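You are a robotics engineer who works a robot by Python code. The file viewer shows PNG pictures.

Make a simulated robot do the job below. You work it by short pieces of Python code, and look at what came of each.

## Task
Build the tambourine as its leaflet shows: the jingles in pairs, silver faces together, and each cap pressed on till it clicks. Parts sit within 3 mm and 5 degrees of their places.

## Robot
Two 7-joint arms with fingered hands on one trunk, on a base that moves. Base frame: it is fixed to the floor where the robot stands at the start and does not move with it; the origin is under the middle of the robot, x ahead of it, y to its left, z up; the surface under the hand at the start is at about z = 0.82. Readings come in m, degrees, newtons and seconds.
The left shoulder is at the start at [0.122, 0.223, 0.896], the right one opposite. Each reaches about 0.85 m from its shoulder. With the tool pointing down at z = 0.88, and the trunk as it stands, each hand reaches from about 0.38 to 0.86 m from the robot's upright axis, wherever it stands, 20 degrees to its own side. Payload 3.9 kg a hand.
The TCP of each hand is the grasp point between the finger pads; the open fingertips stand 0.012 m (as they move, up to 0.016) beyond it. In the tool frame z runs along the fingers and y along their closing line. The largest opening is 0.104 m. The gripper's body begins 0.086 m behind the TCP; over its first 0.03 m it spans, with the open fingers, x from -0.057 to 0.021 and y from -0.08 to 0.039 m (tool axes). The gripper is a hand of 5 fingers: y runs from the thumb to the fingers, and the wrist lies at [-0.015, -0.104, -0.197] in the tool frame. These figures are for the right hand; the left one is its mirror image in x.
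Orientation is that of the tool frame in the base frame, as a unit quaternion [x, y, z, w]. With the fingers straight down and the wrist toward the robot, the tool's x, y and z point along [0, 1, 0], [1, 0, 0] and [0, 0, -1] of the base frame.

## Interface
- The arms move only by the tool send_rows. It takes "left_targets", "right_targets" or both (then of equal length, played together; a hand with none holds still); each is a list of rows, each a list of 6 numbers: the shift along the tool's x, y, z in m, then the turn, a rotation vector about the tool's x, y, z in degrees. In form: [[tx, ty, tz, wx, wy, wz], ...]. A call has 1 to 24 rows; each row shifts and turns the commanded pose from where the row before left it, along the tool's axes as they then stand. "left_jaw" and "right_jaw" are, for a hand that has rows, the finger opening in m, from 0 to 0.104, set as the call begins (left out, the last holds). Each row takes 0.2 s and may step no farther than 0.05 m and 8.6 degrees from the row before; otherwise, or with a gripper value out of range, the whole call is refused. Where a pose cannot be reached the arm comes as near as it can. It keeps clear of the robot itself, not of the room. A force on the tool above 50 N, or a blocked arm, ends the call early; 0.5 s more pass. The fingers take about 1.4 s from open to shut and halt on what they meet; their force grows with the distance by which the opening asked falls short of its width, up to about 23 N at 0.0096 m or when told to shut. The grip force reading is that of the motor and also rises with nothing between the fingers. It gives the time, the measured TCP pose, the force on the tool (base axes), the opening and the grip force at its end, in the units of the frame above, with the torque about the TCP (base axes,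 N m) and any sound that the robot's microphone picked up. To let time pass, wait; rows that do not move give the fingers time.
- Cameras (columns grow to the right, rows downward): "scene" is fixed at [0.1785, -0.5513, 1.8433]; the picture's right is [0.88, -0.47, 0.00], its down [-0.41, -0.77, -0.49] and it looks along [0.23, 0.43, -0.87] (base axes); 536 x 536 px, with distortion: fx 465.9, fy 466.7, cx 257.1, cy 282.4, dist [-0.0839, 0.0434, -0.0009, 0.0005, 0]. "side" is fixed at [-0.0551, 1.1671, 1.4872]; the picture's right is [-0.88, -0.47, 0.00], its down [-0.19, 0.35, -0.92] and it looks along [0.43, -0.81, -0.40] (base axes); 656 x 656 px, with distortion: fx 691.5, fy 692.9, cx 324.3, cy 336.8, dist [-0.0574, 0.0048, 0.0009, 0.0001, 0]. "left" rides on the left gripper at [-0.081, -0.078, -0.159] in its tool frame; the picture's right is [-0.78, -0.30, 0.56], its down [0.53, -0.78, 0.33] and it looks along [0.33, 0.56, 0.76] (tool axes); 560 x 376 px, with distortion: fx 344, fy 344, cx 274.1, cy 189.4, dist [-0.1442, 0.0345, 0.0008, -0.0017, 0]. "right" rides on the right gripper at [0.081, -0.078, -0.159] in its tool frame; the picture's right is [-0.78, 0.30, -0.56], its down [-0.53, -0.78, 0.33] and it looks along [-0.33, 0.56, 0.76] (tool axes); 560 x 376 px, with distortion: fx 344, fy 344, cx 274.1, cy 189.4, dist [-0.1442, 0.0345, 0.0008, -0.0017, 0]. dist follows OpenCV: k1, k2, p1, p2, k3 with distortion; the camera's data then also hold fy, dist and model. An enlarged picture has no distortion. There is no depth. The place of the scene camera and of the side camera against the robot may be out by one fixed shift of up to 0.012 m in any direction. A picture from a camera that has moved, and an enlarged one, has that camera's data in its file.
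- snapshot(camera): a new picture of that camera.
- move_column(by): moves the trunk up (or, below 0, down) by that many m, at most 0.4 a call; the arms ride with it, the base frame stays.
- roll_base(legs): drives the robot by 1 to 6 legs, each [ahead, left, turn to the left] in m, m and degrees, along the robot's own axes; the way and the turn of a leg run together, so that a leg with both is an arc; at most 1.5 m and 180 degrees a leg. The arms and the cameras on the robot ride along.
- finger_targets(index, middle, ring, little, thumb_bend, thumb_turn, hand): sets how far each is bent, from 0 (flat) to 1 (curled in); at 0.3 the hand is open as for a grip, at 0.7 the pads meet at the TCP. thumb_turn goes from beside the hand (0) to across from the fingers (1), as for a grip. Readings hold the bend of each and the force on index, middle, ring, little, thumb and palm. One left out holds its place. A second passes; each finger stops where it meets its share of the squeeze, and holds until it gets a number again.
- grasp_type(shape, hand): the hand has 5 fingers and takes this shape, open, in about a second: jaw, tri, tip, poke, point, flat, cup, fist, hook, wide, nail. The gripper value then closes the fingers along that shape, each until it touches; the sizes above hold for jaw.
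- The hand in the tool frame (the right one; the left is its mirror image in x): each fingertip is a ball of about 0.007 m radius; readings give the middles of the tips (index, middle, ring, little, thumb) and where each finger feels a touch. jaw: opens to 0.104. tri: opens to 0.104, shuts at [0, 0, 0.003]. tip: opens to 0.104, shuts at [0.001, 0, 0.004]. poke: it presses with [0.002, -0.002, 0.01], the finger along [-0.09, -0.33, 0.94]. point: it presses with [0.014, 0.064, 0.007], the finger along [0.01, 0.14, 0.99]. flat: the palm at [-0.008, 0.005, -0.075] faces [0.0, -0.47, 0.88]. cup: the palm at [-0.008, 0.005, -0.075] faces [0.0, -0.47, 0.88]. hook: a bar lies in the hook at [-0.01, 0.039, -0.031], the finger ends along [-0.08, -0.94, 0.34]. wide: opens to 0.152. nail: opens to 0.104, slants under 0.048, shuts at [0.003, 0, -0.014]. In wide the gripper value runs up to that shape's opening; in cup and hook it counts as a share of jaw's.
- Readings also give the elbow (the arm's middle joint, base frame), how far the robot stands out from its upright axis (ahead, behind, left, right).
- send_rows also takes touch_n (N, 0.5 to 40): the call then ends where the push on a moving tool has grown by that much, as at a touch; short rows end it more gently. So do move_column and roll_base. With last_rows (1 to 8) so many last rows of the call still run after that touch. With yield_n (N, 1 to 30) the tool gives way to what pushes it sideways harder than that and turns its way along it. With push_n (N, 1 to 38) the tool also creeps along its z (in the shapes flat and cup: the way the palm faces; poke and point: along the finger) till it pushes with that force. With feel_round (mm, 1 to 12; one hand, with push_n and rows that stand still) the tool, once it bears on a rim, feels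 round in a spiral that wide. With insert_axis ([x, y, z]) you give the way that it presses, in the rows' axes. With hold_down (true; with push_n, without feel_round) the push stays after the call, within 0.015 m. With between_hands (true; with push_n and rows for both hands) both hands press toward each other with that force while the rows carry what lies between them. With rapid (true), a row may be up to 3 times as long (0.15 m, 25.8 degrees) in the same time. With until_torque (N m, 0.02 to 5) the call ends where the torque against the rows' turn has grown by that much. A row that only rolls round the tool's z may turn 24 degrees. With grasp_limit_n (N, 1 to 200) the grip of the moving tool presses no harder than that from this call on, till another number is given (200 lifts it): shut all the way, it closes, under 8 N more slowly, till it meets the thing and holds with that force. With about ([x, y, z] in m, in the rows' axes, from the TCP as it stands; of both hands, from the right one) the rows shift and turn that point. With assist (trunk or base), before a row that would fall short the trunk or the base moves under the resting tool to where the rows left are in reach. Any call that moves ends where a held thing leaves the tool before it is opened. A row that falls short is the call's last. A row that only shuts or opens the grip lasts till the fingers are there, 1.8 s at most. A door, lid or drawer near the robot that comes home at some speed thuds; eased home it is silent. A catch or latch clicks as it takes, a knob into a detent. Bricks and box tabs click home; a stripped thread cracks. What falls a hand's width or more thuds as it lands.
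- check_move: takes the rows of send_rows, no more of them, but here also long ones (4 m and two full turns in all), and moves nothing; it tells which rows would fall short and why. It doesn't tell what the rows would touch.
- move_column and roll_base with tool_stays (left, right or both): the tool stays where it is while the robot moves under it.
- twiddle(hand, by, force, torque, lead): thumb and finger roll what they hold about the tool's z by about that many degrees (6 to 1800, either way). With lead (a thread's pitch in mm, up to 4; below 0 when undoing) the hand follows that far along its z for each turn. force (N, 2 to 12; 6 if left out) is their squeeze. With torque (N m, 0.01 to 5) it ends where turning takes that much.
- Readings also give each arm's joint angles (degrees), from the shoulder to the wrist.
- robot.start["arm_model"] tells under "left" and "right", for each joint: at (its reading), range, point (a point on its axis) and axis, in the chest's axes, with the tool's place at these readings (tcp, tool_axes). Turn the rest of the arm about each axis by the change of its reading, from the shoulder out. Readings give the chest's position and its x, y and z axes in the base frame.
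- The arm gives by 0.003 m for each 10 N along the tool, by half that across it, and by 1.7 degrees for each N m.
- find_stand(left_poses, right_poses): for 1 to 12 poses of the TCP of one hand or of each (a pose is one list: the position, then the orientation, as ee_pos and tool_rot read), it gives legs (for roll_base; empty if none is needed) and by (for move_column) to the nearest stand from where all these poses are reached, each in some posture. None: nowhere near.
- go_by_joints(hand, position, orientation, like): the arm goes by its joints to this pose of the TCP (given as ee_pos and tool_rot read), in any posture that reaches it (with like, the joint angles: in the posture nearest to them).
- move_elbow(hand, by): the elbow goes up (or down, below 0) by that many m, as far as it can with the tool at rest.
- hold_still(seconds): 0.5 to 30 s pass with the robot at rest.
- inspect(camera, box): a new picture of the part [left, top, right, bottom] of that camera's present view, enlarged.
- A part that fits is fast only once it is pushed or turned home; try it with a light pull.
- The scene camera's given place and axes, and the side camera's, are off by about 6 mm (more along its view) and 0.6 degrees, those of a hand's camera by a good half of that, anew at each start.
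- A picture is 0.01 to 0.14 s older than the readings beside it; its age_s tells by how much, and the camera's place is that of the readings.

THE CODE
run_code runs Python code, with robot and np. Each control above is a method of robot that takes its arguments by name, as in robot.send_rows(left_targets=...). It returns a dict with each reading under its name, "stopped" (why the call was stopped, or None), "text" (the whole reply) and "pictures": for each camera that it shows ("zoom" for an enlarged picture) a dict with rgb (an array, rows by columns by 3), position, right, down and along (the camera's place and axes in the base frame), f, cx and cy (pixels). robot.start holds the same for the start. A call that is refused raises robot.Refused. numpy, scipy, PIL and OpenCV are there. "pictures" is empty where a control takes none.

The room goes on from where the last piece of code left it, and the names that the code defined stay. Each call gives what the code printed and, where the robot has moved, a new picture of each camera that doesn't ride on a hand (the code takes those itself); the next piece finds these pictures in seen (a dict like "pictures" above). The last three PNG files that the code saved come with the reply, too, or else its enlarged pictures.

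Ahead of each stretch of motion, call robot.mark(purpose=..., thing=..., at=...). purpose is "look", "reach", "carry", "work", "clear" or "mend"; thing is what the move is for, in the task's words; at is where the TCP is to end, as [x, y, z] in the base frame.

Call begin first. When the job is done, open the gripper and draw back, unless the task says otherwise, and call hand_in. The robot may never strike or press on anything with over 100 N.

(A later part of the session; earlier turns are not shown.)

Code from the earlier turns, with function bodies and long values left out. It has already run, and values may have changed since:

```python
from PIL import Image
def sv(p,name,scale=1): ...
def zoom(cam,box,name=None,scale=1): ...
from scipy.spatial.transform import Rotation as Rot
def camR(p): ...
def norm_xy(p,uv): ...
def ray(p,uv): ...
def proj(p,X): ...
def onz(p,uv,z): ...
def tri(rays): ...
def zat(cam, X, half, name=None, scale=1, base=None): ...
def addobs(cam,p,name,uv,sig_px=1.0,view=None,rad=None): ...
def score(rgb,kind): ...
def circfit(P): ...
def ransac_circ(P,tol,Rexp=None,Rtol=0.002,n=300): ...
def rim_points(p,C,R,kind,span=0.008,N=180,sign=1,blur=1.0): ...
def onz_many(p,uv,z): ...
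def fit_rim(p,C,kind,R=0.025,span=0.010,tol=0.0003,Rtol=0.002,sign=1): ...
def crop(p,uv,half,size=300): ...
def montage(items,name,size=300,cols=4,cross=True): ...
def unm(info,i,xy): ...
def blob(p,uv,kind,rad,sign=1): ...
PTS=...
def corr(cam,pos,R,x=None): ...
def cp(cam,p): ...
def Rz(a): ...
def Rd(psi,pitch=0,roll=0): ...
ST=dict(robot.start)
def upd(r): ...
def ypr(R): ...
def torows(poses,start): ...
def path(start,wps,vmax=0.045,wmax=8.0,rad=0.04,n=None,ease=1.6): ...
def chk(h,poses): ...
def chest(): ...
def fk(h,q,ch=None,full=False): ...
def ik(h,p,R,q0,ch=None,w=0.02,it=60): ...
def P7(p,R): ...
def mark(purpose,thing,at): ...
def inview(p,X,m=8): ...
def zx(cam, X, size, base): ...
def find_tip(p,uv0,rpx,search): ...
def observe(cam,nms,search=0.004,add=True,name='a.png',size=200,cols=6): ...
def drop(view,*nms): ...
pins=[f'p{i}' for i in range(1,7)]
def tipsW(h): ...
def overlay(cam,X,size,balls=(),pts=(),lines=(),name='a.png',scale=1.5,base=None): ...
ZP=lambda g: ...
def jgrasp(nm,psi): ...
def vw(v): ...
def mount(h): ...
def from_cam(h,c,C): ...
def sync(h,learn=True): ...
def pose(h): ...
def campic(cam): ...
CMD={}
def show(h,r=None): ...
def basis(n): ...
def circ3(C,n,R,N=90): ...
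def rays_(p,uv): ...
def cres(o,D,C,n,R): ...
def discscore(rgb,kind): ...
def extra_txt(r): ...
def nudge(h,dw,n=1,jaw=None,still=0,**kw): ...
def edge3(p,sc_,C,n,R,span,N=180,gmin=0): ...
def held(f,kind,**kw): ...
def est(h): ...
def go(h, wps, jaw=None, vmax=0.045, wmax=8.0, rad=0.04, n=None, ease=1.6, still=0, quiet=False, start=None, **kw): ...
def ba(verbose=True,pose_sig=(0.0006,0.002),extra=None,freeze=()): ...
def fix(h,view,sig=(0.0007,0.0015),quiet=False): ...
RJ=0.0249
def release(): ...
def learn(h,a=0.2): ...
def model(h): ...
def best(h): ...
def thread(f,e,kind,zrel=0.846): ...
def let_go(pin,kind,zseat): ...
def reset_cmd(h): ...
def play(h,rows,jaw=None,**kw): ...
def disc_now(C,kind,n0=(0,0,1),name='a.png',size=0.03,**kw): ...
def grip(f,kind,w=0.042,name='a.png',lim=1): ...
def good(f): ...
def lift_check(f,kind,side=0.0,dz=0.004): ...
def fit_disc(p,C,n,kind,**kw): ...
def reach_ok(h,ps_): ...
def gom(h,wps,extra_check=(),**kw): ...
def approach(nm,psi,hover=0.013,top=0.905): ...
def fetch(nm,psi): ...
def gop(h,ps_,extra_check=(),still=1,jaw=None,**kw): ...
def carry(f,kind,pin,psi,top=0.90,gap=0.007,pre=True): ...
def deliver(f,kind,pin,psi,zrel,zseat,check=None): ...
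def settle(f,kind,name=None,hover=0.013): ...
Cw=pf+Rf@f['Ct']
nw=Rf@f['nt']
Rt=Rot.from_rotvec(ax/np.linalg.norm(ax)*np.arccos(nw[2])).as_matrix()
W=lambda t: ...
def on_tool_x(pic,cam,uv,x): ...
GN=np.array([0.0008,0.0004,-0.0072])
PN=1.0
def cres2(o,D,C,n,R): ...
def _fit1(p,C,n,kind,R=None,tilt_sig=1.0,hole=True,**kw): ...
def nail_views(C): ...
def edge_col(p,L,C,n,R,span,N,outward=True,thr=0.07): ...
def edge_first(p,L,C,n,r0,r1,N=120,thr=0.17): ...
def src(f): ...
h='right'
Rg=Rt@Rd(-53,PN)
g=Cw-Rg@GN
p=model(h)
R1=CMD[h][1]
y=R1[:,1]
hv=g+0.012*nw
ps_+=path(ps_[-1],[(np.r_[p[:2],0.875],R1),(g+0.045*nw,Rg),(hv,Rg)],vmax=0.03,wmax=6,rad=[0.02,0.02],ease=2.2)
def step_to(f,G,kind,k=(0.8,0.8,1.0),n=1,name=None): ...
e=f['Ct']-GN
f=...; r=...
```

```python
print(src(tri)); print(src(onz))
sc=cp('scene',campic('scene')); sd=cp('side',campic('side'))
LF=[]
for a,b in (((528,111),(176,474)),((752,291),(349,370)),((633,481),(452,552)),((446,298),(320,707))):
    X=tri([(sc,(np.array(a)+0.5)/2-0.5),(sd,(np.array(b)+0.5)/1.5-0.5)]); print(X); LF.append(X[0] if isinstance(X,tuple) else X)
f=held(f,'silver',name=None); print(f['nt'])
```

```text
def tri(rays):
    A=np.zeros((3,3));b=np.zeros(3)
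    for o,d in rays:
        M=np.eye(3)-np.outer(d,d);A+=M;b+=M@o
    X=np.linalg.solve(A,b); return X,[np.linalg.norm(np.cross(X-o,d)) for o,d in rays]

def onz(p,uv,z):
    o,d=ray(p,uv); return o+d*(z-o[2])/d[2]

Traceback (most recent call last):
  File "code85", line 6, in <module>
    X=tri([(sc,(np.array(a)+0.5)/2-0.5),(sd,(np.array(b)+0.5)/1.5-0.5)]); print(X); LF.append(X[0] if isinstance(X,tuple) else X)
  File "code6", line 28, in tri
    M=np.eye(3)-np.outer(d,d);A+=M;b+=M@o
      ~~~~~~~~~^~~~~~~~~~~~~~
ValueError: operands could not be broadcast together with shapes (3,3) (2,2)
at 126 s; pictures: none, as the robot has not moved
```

```python
LF=[]
for a,b in (((528,111),(176,474)),((752,291),(349,370)),((633,481),(452,552)),((446,298),(320,707))):
    X=tri([ray(sc,(np.array(a)+0.5)/2-0.5),ray(sd,(np.array(b)+0.5)/1.5-0.5)]); print(X); LF.append(X[0])
f=held(f,'silver',name=None); print(f['nt'])
for ps in (15,25,35):
    R=Rd(ps,PN); g=PTS['p4']-R@f['Ht']
    print(ps,'outer knuckle',g+R@[0,0.065,-0.03], reach_ok(h,path((model(h),CMD[h][1]),[(model(h)+[0,0,0.05],None),(g+[0,0,0.03],R),(g-[0,0,0.02],R)])))
```

```text
(array([0.7077, 0.4183, 1.0813]), [np.float64(0.0024024414539384046), np.float64(0.0024024414539379475)])
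(array([0.7754, 0.0061, 1.0822]), [np.float64(0.0010702012758869142), np.float64(0.0010702012758867525)])
(array([ 0.6304, -0.0187,  0.8227]), [np.float64(0.003527692245941723), np.float64(0.0035276922459416813)])
(array([0.5578, 0.397 , 0.825 ]), [np.float64(0.0010683238494977512), np.float64(0.0010683238494976557)])
   disc [ 0.4458 -0.4695  0.8437] k (134, 57, -0.08) rms 0.052 | in tool mm [ 0.   0.4 -7.1] tilt [22.3  2.8] hole [ 0.4  0.3 -3.1] depth [10.1  7.4  7.8]
[-0.0917  0.0093 -0.9957]
15 outer knuckle [ 0.6013 -0.0039  0.8932] True
25 outer knuckle [0.5975 0.0068 0.8932] True
35 outer knuckle [0.5919 0.0167 0.8932] True
at 126 s; pictures: scene, side, 590_zoom.png
```

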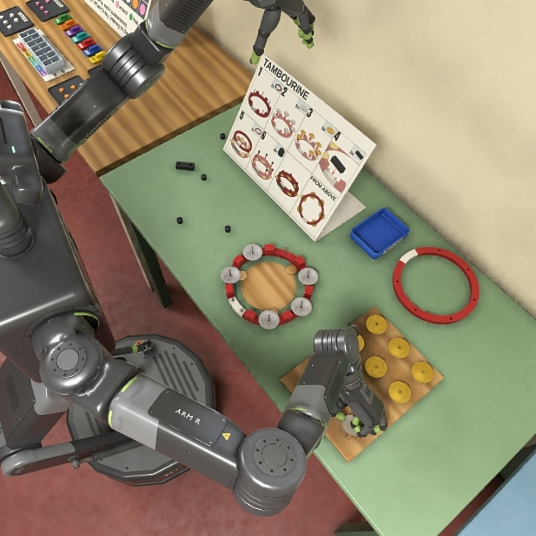

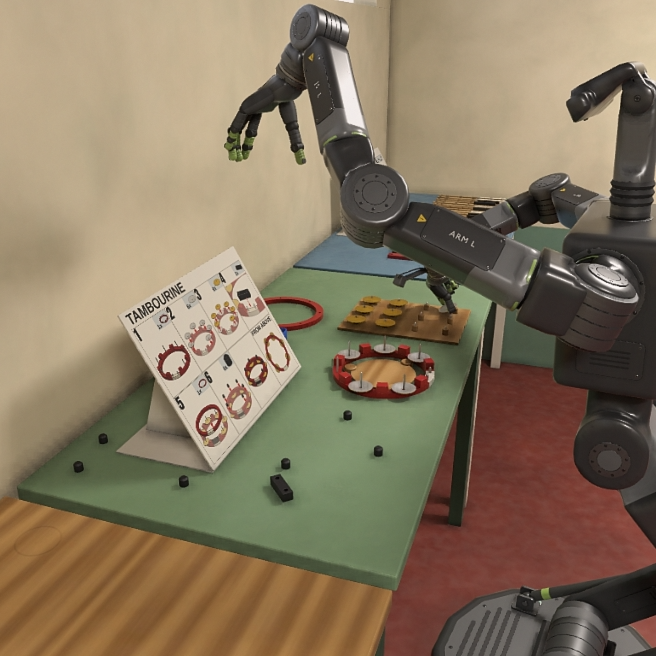

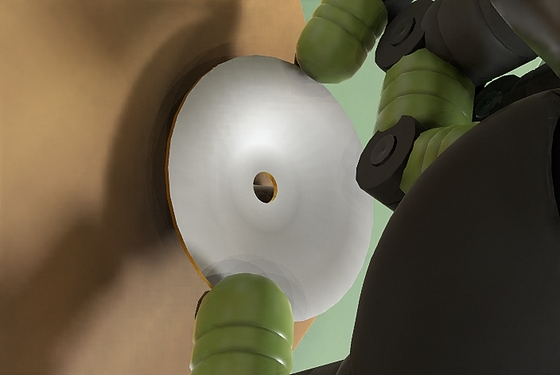

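```python
PIT=PN; OPEN=0.047
def level(psi,nt,k=1.0):
    R=Rd(psi,PN); n=R@nt; ax=np.cross(n,[0,0,1.]); return Rot.from_rotvec(k*ax).as_matrix()@R
def carry_n(f,kind,pin,psi,top=0.897,gap=0.007,pre=False,vmax=0.036,wmax=6.5):
    R=level(psi,f['nt']); p=model(h); R1=CMD[h][1]; tgt=PTS[pin]-R@f['Ht']+[0,0,gap]
    mark('carry',kind+' jingle',np.r_[tgt[:2],0.845])
    ps_=[(p+[0,0,0.0015],R1),(p+[0,0,0.0045],R1)] if pre else []
    p=ps_[-1][0] if pre else p
    ps_+=path((p,R1),[(np.r_[p[:2],top],R1),(np.r_[tgt[:2],top+0.004],R),(tgt,R)],vmax=vmax,wmax=wmax,rad=[0.025,0.025],ease=2.5)
    gop(h,ps_,extra_check=[(np.r_[tgt[:2],0.843],R)])
    return line_up(f,kind,pin)
def line_up(f,kind,pin):
    f=held(f,kind,name='b.png')
    v,o=observe(h,[q for q in pins if q!=pin],search=0.0025,name='c.png',add=True,size=150)
    pf,Rf=fix(h,v); e=pf+Rf@f['Ht']-PTS[pin]; em=best(h)+Rf@f['Ht']-PTS[pin]; print('hole - pin',(e*1000).round(1),'by model',(em*1000).round(1))
    ok=np.linalg.norm((e-em)[:2])<0.0018 and np.abs(f['tl']).max()<10 and e[2]>0.002 and f['k'][0]>90
    return f,e,ok
f,e,ok=carry_n(f,'silver','p4',25); print(ok)
```

```text
[130.5] right [ 0.5376 -0.0221  0.871 ] ypr [25.13 -0.4  -5.61] F [-0.4, 0.1, -1.0] w 0.0417 g 3.4 ff [4.0, 0.0, 0.1, 0.1, 5.4, 0.0] stop None {'right_touch': [[-0.0006, 0.0248, -0.0063], None, None, None, [0.0012, -0.0249, -0.0089]]}
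    true-cmd mm [-0.41  0.17 -0.75] deg [-0.38 -0.03  0.16]
    rows 19 err mm [-0.9 -1.1  0.4]
   disc [ 0.5376 -0.0212  0.8781] k (134, 60, -0.04) rms 0.054 | in tool mm [ 0.1  0.4 -7.1] tilt [-0.1  0.1] hole [ 0.5  0.3 -3.2] depth [10.4  8.7  8.9]
right14 
   fix mm [0. 0. 0.] deg [0. 0. 0.] res []
hole - pin [-1.  -1.   7.4] by model [-0.7 -0.6  7.3]
True
at 131 s; pictures: scene, side, b.png
```

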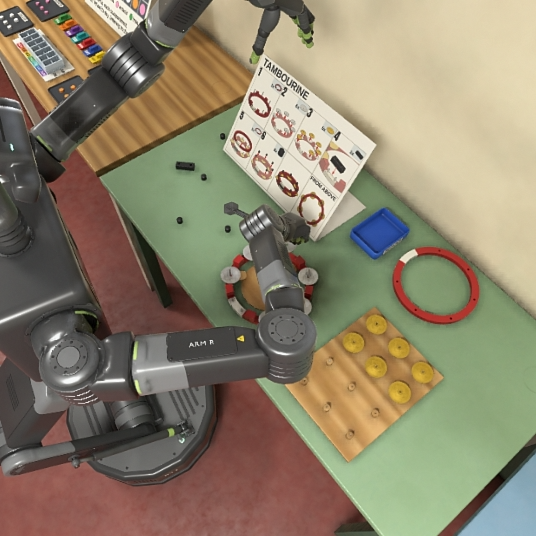

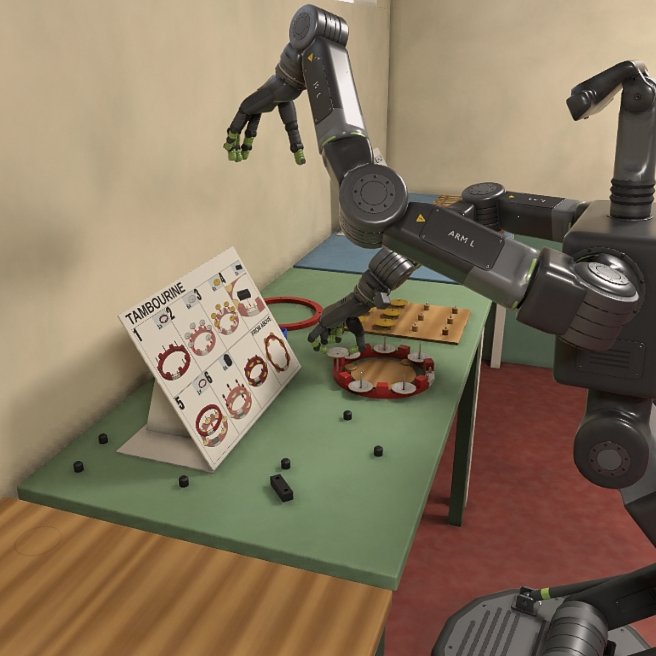

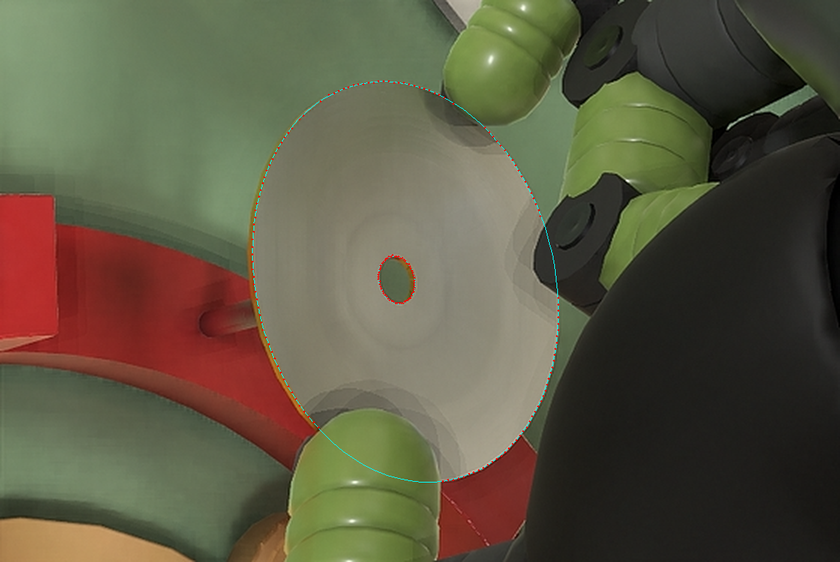

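```python
P=PTS['p4']; foot=np.r_[P[:2],0.8315]
pz,im=overlay(h,foot+[0,0,0.008],0.016,pts=[foot,P,f['H']],lines=[circ3(foot,[0,0,1],0.002),[foot,P]],name='a.png',scale=1.5)
pz,im=overlay('side',P+[0,0,0.003],0.01,pts=[foot,P,f['H']],lines=[circ3(f['C'],f['n'],RJ)],name='b.png',scale=1.3)
b=robot.snapshot(camera='right')['pictures']['right']; Image.fromarray(b['rgb']).resize((1120,752),Image.LANCZOS).save('c.png')
```

```text
at 131 s; pictures: a.png, b.png, c.png
```

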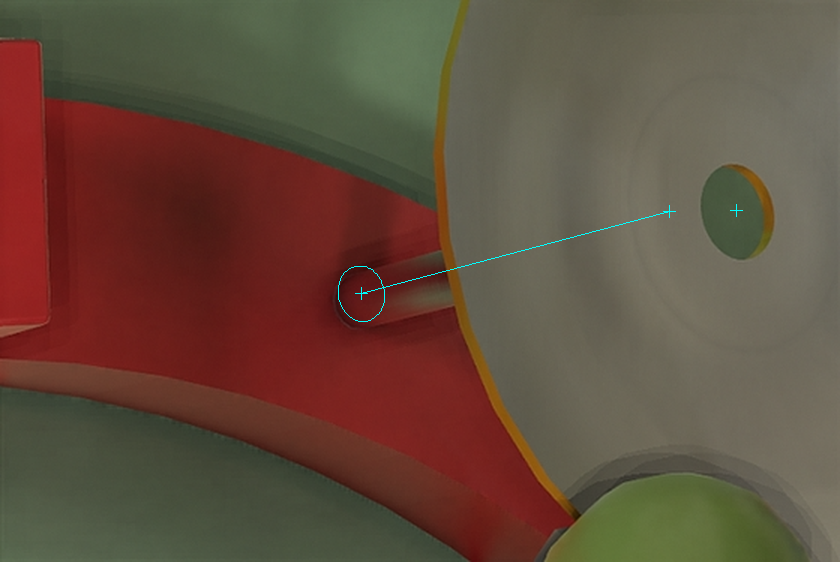

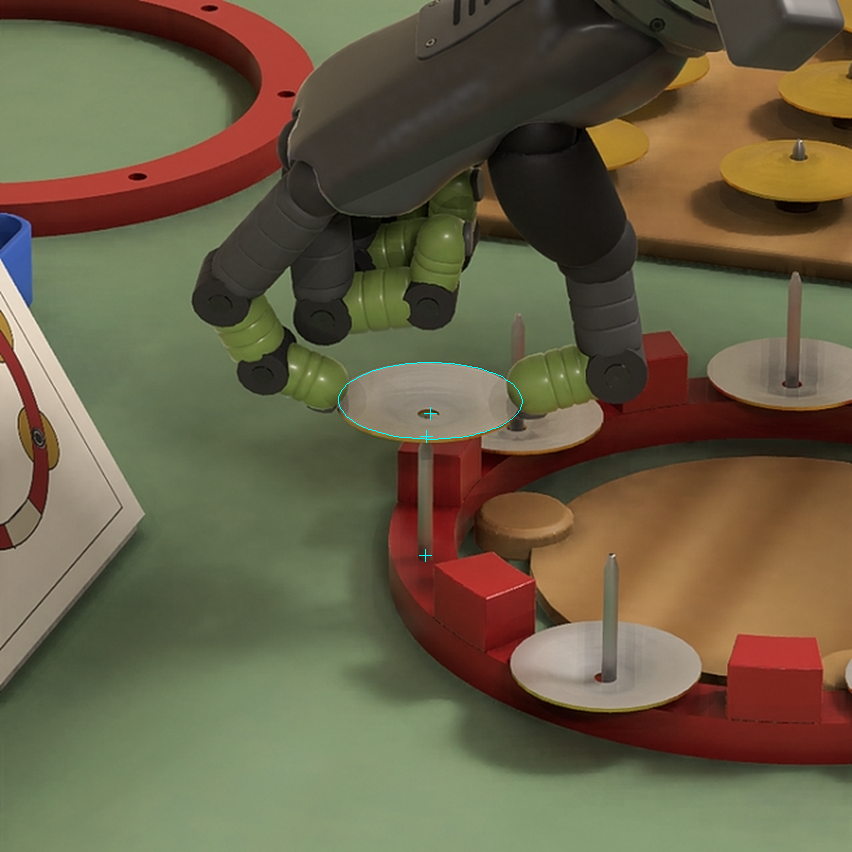

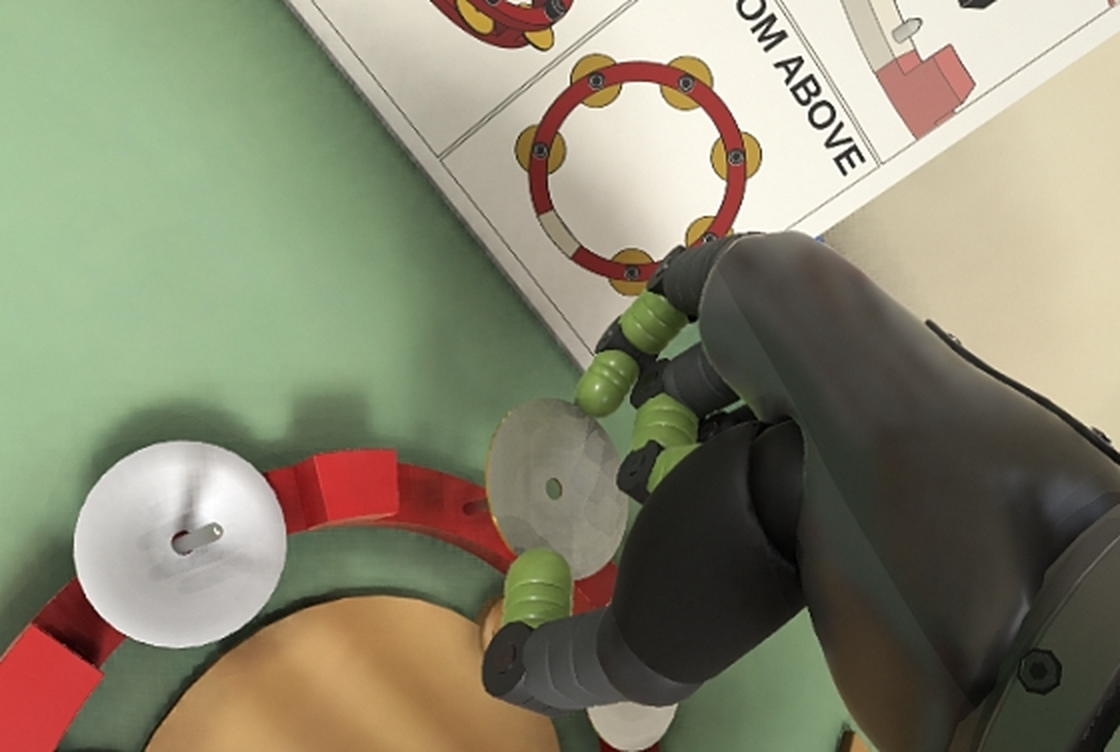

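```python
def thread_n(f,e,kind,ztip=-0.0195):
    R=CMD[h][1]; a=np.array([-e[0],-e[1],-max(e[2]-0.0045,0)]); b=np.array([0,0,-(e[2]+0.0055)-a[2]])
    r=play(h,[[*map(float,R.T@a),0,0,0]]+[[*map(float,R.T@b/3),0,0,0]]*3); show(h,r)
    f2=held(f,kind,name='b.png',hole=False)
    if np.linalg.norm(f2['Ct']-f['Ct'])>0.002 or np.abs(f2['nt']-f['nt']).max()>0.1: print('NOT THREADED?'); return False
    dz=ztip-(f['Ht'][2]-0.0055)
    r=nudge(h,[0,0,dz],n=2); show(h,r); return True
e=np.array([-0.0005,-0.0005,0.0073])
ok=thread_n(f,e,'silver')
if ok:
    learn(h); print('seated',let_go('p4','silver',0.836))
    overlay('side',PTS['p4']-[0,0,0.015],0.01,name='a.png',scale=1.3)
```

```text
[131.8] right [ 0.5371 -0.022   0.8568] ypr [25.12 -0.41 -5.6 ] F [-0.6, 0.3, -0.1] w 0.0417 g 2.7 ff [3.9, 0.0, 0.1, 0.0, 5.4, 0.0] stop None {'right_touch': [[-0.0002, 0.025, -0.0072], None, None, None, [0.0016, -0.0245, -0.0083]]}
    true-cmd mm [-1.5  -0.2  -2.15] deg [-0.37 -0.04  0.16]
   disc [ 0.537  -0.0211  0.8639] k (136, 0, None) rms 0.058 | in tool mm [ 0.1  0.3 -7.2] tilt [-0.1  0.1] hole [ 0.5  0.3 -3.2] depth [10.4  8.7  9. ]
[132.5] right [ 0.5377 -0.0214  0.8461] ypr [25.17 -0.32 -5.68] F [1.6, 0.7, -0.5] w 0.0417 g 3.4 ff [4.3, 0.0, 0.0, 0.1, 5.8, 0.0] stop None {'right_touch': [[0.0001, 0.0251, -0.007], None, None, None, [0.0011, -0.025, -0.0085]]}
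    true-cmd mm [-0.89  0.31 -2.01] deg [-0.47  0.01  0.21]
   disc [ 0.5388 -0.0209  0.8354] k (147, 0, None) rms 0.054 | in tool mm [ 1.6  0.1 10.3] tilt [0.  0.1] hole [ 2.   0.  14.2] depth [-7.1 -8.8 -8.5]
seated True
at 134 s; pictures: scene, side, b.png, a.png
```

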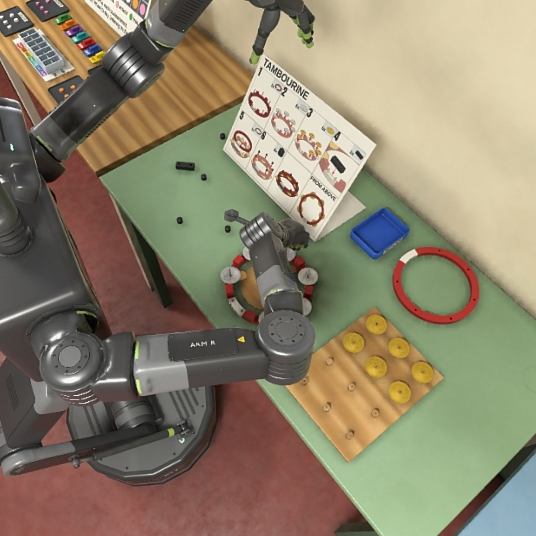

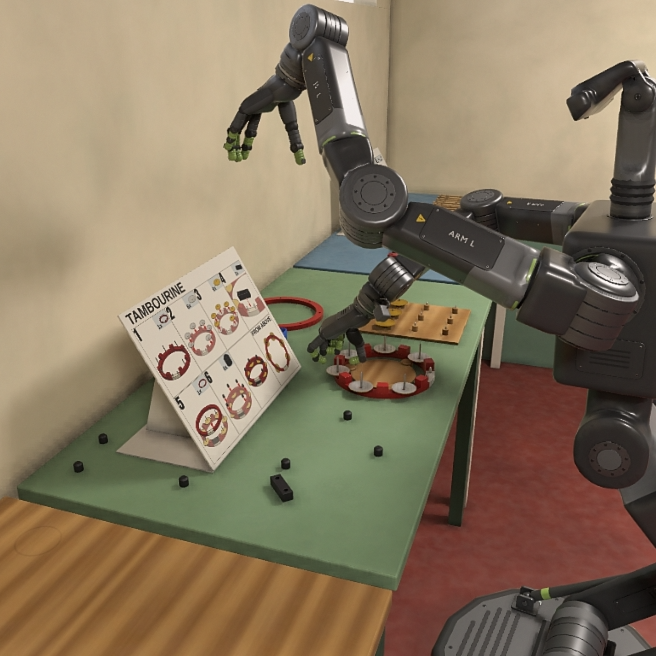

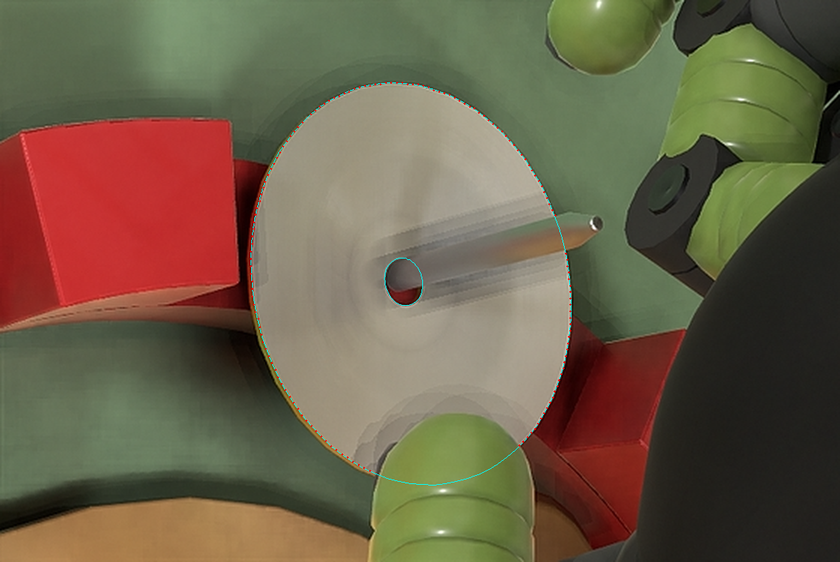

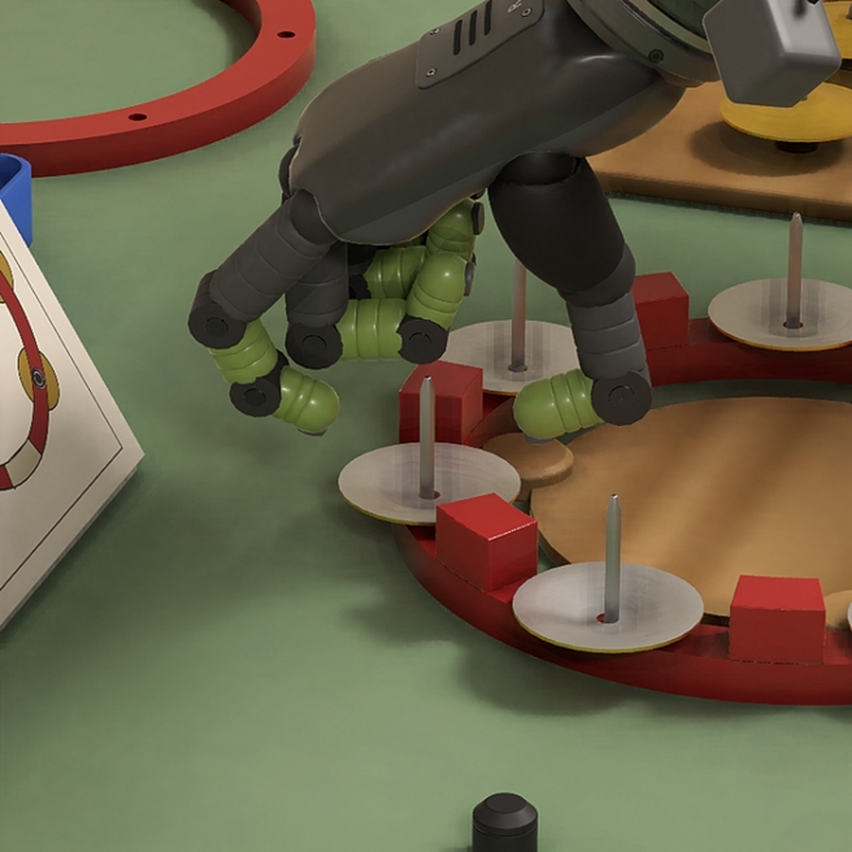

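```python
def fetch_n(nm,psi=-35.5,hover=0.009,top=0.897):
    R=Rd(psi,PN); g=PTS[nm]-R@GN; p=model(h); R1=CMD[h][1]
    mark('reach','gold jingle',g)
    gom(h,[(np.r_[p[:2],top],R1),(np.r_[g[:2],top-0.015],R),(g+[0,0,hover],R)],extra_check=[(g,R)],vmax=0.042,wmax=8,rad=[0.02,0.03],ease=2.2,still=1)
    f=disc_now(PTS[nm],'gold',name=None,hole=False,tilt_sig=0.003)
    if f['k'][0]<100: print('BAD FIT'); return f,False
    d=f['Ct']-GN; d0=np.array([0,0,hover]); d=d0+0.7*(d-d0); a=np.array([d[0],d[1],d[2]-0.005]); b=d-a
    r=play(h,[[*map(float,a),0,0,0],[*map(float,b),0,0,0]]); learn(h)
    for i in range(2):
        p,R2=pose(h); f=disc_now(p+R2@GN,'gold',name='a.png',hole=False); e=f['Ct']-GN
        if f['k'][0]<100 or np.abs(f['tl']).max()>5: print('TILTED/BAD FIT'); return f,False
        if abs(e[0])<0.0015 and abs(e[1])<0.0013 and -0.0014<e[2]<0.0009: break
        if i==1: print('NOT CENTRED'); return f,False
        nudge(h,CMD[h][1]@e*0.7)
    r=play(h,[[0.]*6],jaw=0.036,grasp_limit_n=3); show(h,r)
    f=held(f,'gold',name='a.png',hole=False); ff=ST['right_finger forces']
    return f,(ff[0]>1.5 and ff[4]>1.5 and ST['right_gripper_width']>0.039 and np.abs(f['tl']).max()<8 and f['Ct'][2]<-0.0056)
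f,ok=fetch_n('g10'); print(ok)
```

```text
[137.2] right [ 0.5519 -0.3109  0.838 ] ypr [-35.64   0.95  -0.12] F [-0.9, -0.4, 0.6] w 0.0474 g 0.0 ff [0.0, 0.0, 0.0, 0.0, 0.0, 0.0] stop None {}
    true-cmd mm [-1.82  0.47 -2.12] deg [-0.12  0.03 -0.14]
    rows 13 err mm [-1.2 -0.1 -0.8]
   disc [ 0.5534 -0.3127  0.8368] k (141, 0, None) rms 0.06 | in tool mm [-0.6  2.3  1.2] tilt [ 0.3 -0.2] hole [-0.5  2.2 -2.8] depth [ 2.   2.1 -0.2]
   disc [ 0.5543 -0.3119  0.8369] k (120, 0, None) rms 0.064 | in tool mm [ 0.   0.2 -7.7] tilt [-0.6 -3.1] hole [ -0.   -0.1 -11.7] depth [12.2 12.1  7.4]
[138.9] right [ 0.554  -0.3117  0.8295] ypr [-35.56   0.9   -0.  ] F [0.3, -0.2, -0.1] w 0.0433 g 2.4 ff [2.1, 0.0, 0.0, 0.1, 4.2, 0.0] stop None {'right_touch': [[-0.0006, 0.0242, -0.0131], None, None, None, [0.0006, -0.0263, -0.007]]}
    true-cmd mm [-0.07  1.12 -2.03] deg [-0.06 -0.08 -0.06]
   disc [ 0.5541 -0.3123  0.8381] k (114, 0, None) rms 0.068 | in tool mm [-0.4  0.3 -8.6] tilt [-3.7 -4.8] hole [ -0.7  -0.1 -12.6] depth [14.3 13.3  7.7]
True
at 139 s; pictures: scene, side, a.png
```

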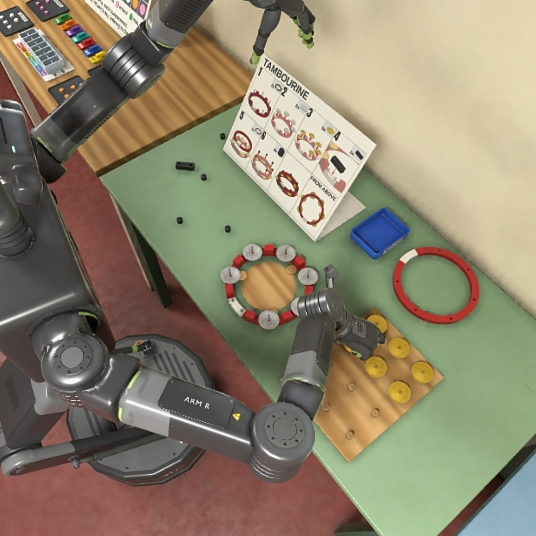

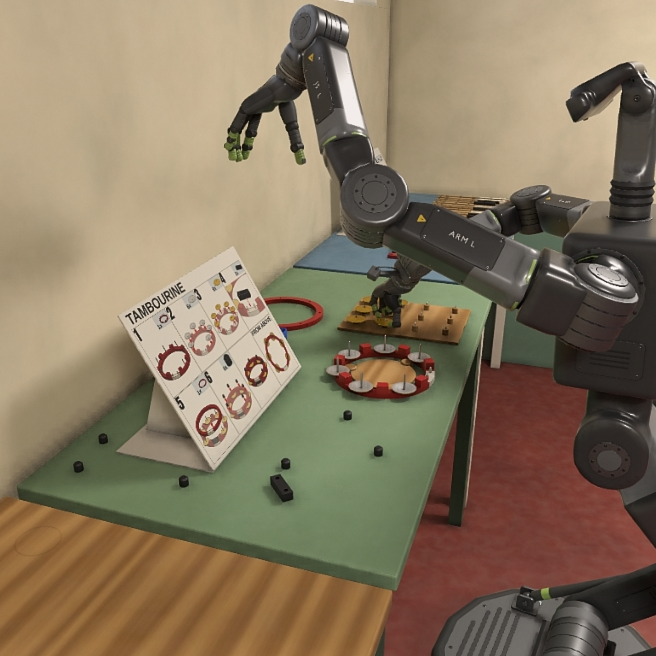

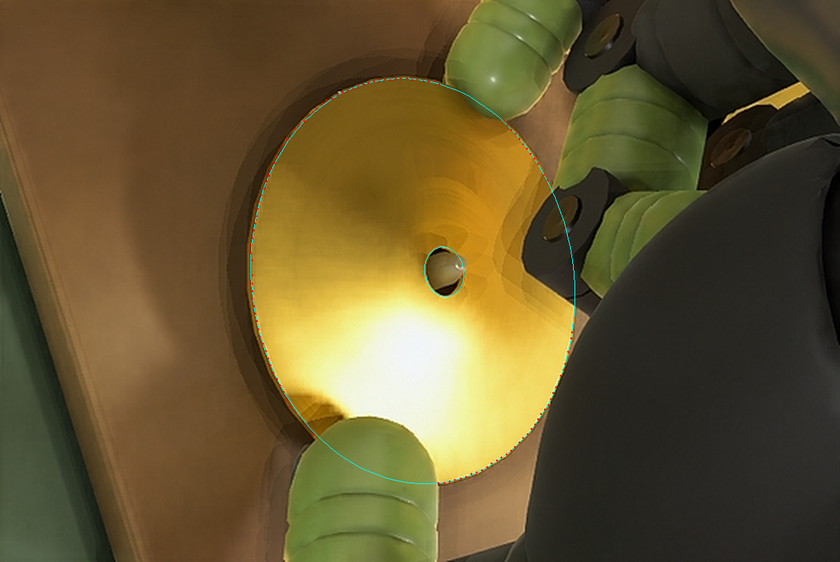

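```python
mark('carry','gold jingle',[*PTS['p4'][:2],0.846])
r=nudge(h,[0,0,0.0025],n=2); show(h,r); print(ST['right_fingertips'][0],ST['right_fingertips'][4])
f=held(f,'gold',name='a.png',hole=False); nail_views(f['C'])
```

```text
[139.7] right [ 0.5537 -0.3121  0.8321] ypr [-35.51   0.95  -0.12] F [-0.4, 0.6, 0.1] w 0.0425 g 2.3 ff [2.3, 0.1, 0.0, 0.0, 5.9, 0.0] stop None {'right_touch': [[0.0005, 0.0249, -0.0074], None, None, None, [0.0006, -0.025, -0.0081]]}
    true-cmd mm [-0.38  0.73 -1.92] deg [-0.13  0.03 -0.01]
[0.0006, 0.0275, -0.0131] [0.0012, -0.0294, -0.0148]
   disc [ 0.5548 -0.3132  0.8381] k (124, 0, None) rms 0.061 | in tool mm [-0.2  1.4 -6. ] tilt [-4.7  0.6] hole [ -0.6   1.4 -10. ] depth [9.5 8.3 7.3]
at 140 s; pictures: scene, side, a.png, b.png
```

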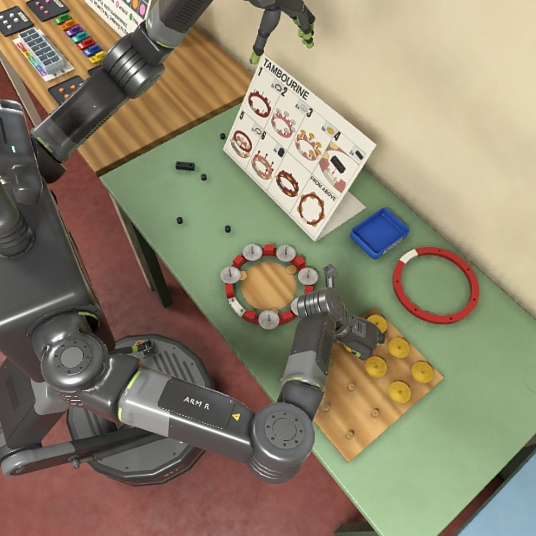

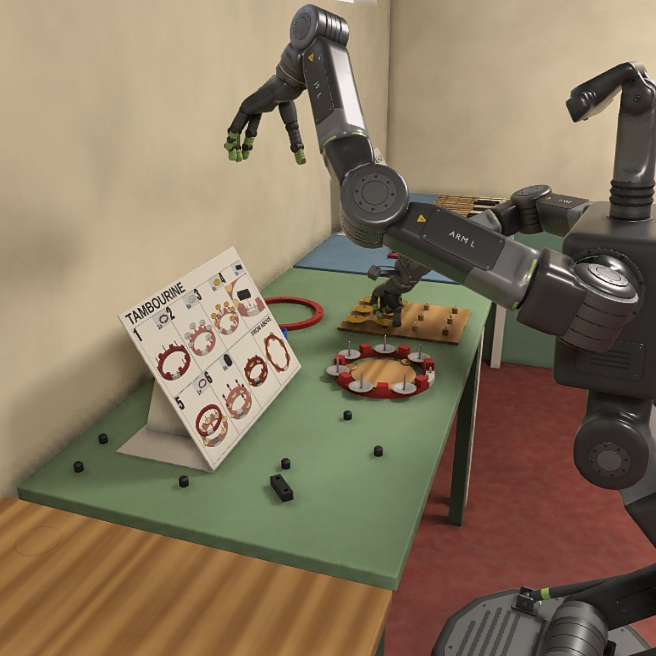

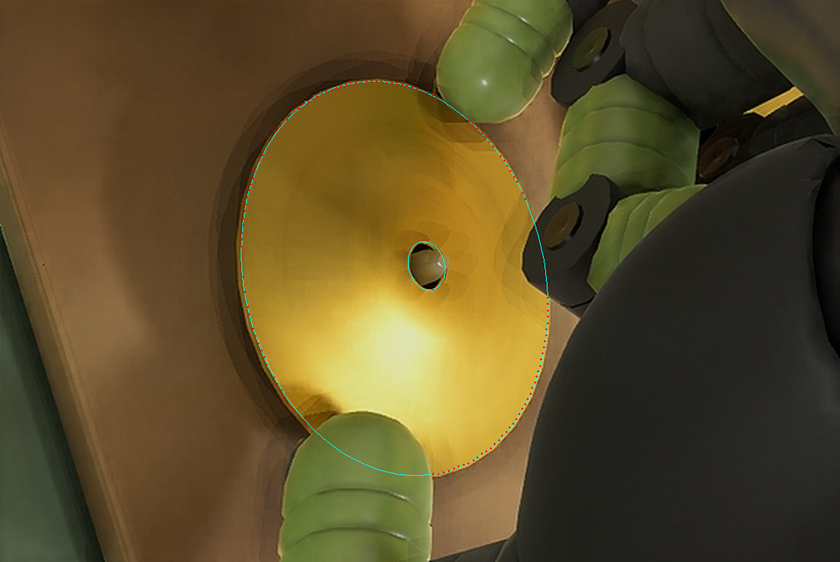

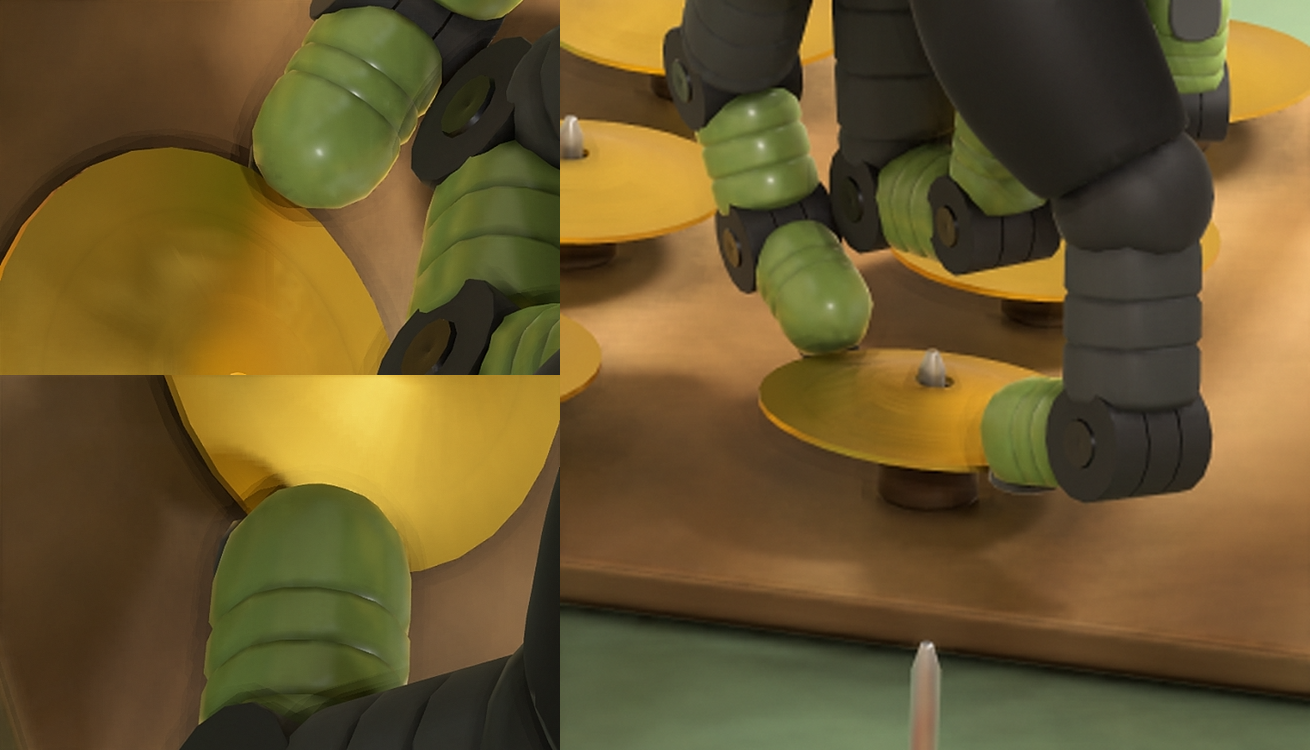

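```python
r=upd(robot.hold_still(seconds=1.0)); sync(h); show(h,r); print(ST['right_fingertips'][0],ST['right_fingertips'][4])
f=held(f,'gold',name=None,hole=False)
p,R=pose(h)
pz=zat('side',p+R@np.array([0,0.025,-0.008]),656/12,base=cp('side',campic('side'))); 
c,s=crop(pz,proj(cp('side',pz),p+R@np.array([0,0.025,-0.008]))[0],50,700); Image.fromarray(c).save('a.png')
```

```text
[140.7] right [ 0.5535 -0.312   0.8324] ypr [-35.54   0.9   -0.13] F [-1.2, 1.6, 0.3] w 0.0419 g 2.8 ff [3.0, 0.1, 0.1, 0.1, 7.4, 0.0] stop None {'right_touch': [[-0.0001, 0.0253, -0.0069], None, None, None, [0.001, -0.0259, -0.0081]]}
    true-cmd mm [-0.53  0.82 -1.64] deg [-0.16 -0.01 -0.04]
[0.0008, 0.0276, -0.0135] [0.0012, -0.0294, -0.0148]
   disc [ 0.5547 -0.3131  0.838 ] k (117, 0, None) rms 0.073 | in tool mm [-0.2  1.5 -5.6] tilt [-5.3  1.4] hole [-0.6  1.5 -9.6] depth [8.8 7.4 7.3]
at 141 s; pictures: scene, side, a.png
```

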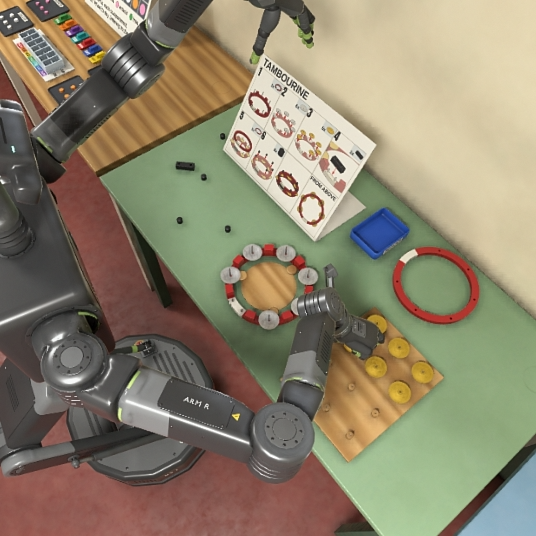

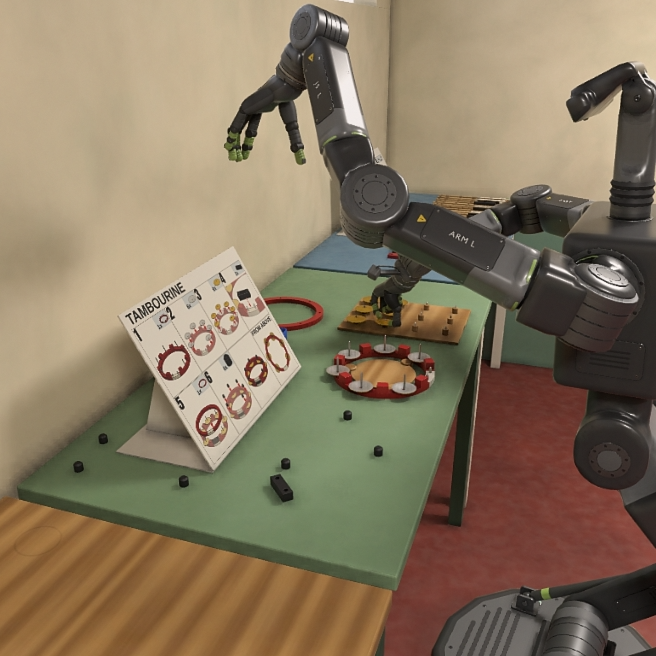

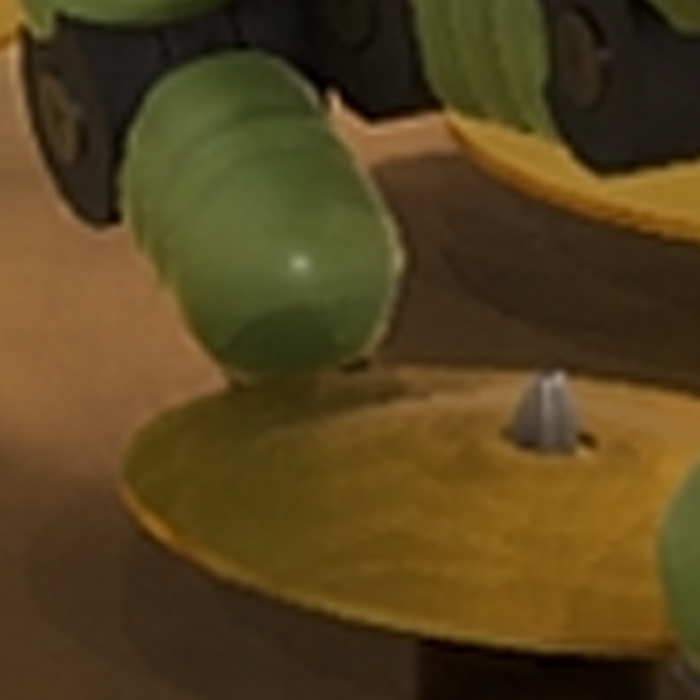

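```python
print(ST['right_mean force'])
f,e,ok=carry_n(f,'gold','p4',-10,pre=True); print(ok)
P=PTS['p4']; pz,im=overlay('side',P+[0,0,0.003],0.01,pts=[P,f['H']],lines=[circ3(f['C'],f['n'],RJ)],name='a.png',scale=1.3)
```

```text
[-1.02, 1.48, -0.29]
[144.8] right [ 0.5366 -0.0194  0.8643] ypr [-9.84 -0.59 -5.51] F [0.8, 0.6, -0.9] w 0.0419 g 3.0 ff [3.9, 0.0, 0.0, 0.1, 5.8, 0.0] stop None {'right_touch': [[-0.0004, 0.0254, -0.0064], None, None, None, [0.001, -0.0238, -0.0086]]}
    true-cmd mm [-0.71  1.86 -1.36] deg [-0.08 -0.08  0.22]
    rows 16 err mm [-0.9  0.5 -0.3]
   disc [ 0.5383 -0.0188  0.8706] k (124, 14, -0.13) rms 0.059 | in tool mm [ 0.3  1.6 -6.4] tilt [-0.8  0.6] hole [ -0.1   1.7 -10.3] depth [9.3 7.5 8.5]
right15 p2:[ 0.24 -0.77]
   fix mm [ 0.5  0.4 -0.7] deg [ 0.02 -0.01  0.01] res [0.2 0.1]
hole - pin [-0.2  1.4  6.6] by model [-0.4  0.8  7.4]
True
at 145 s; pictures: scene, side, b.png, c.png, a.png
```

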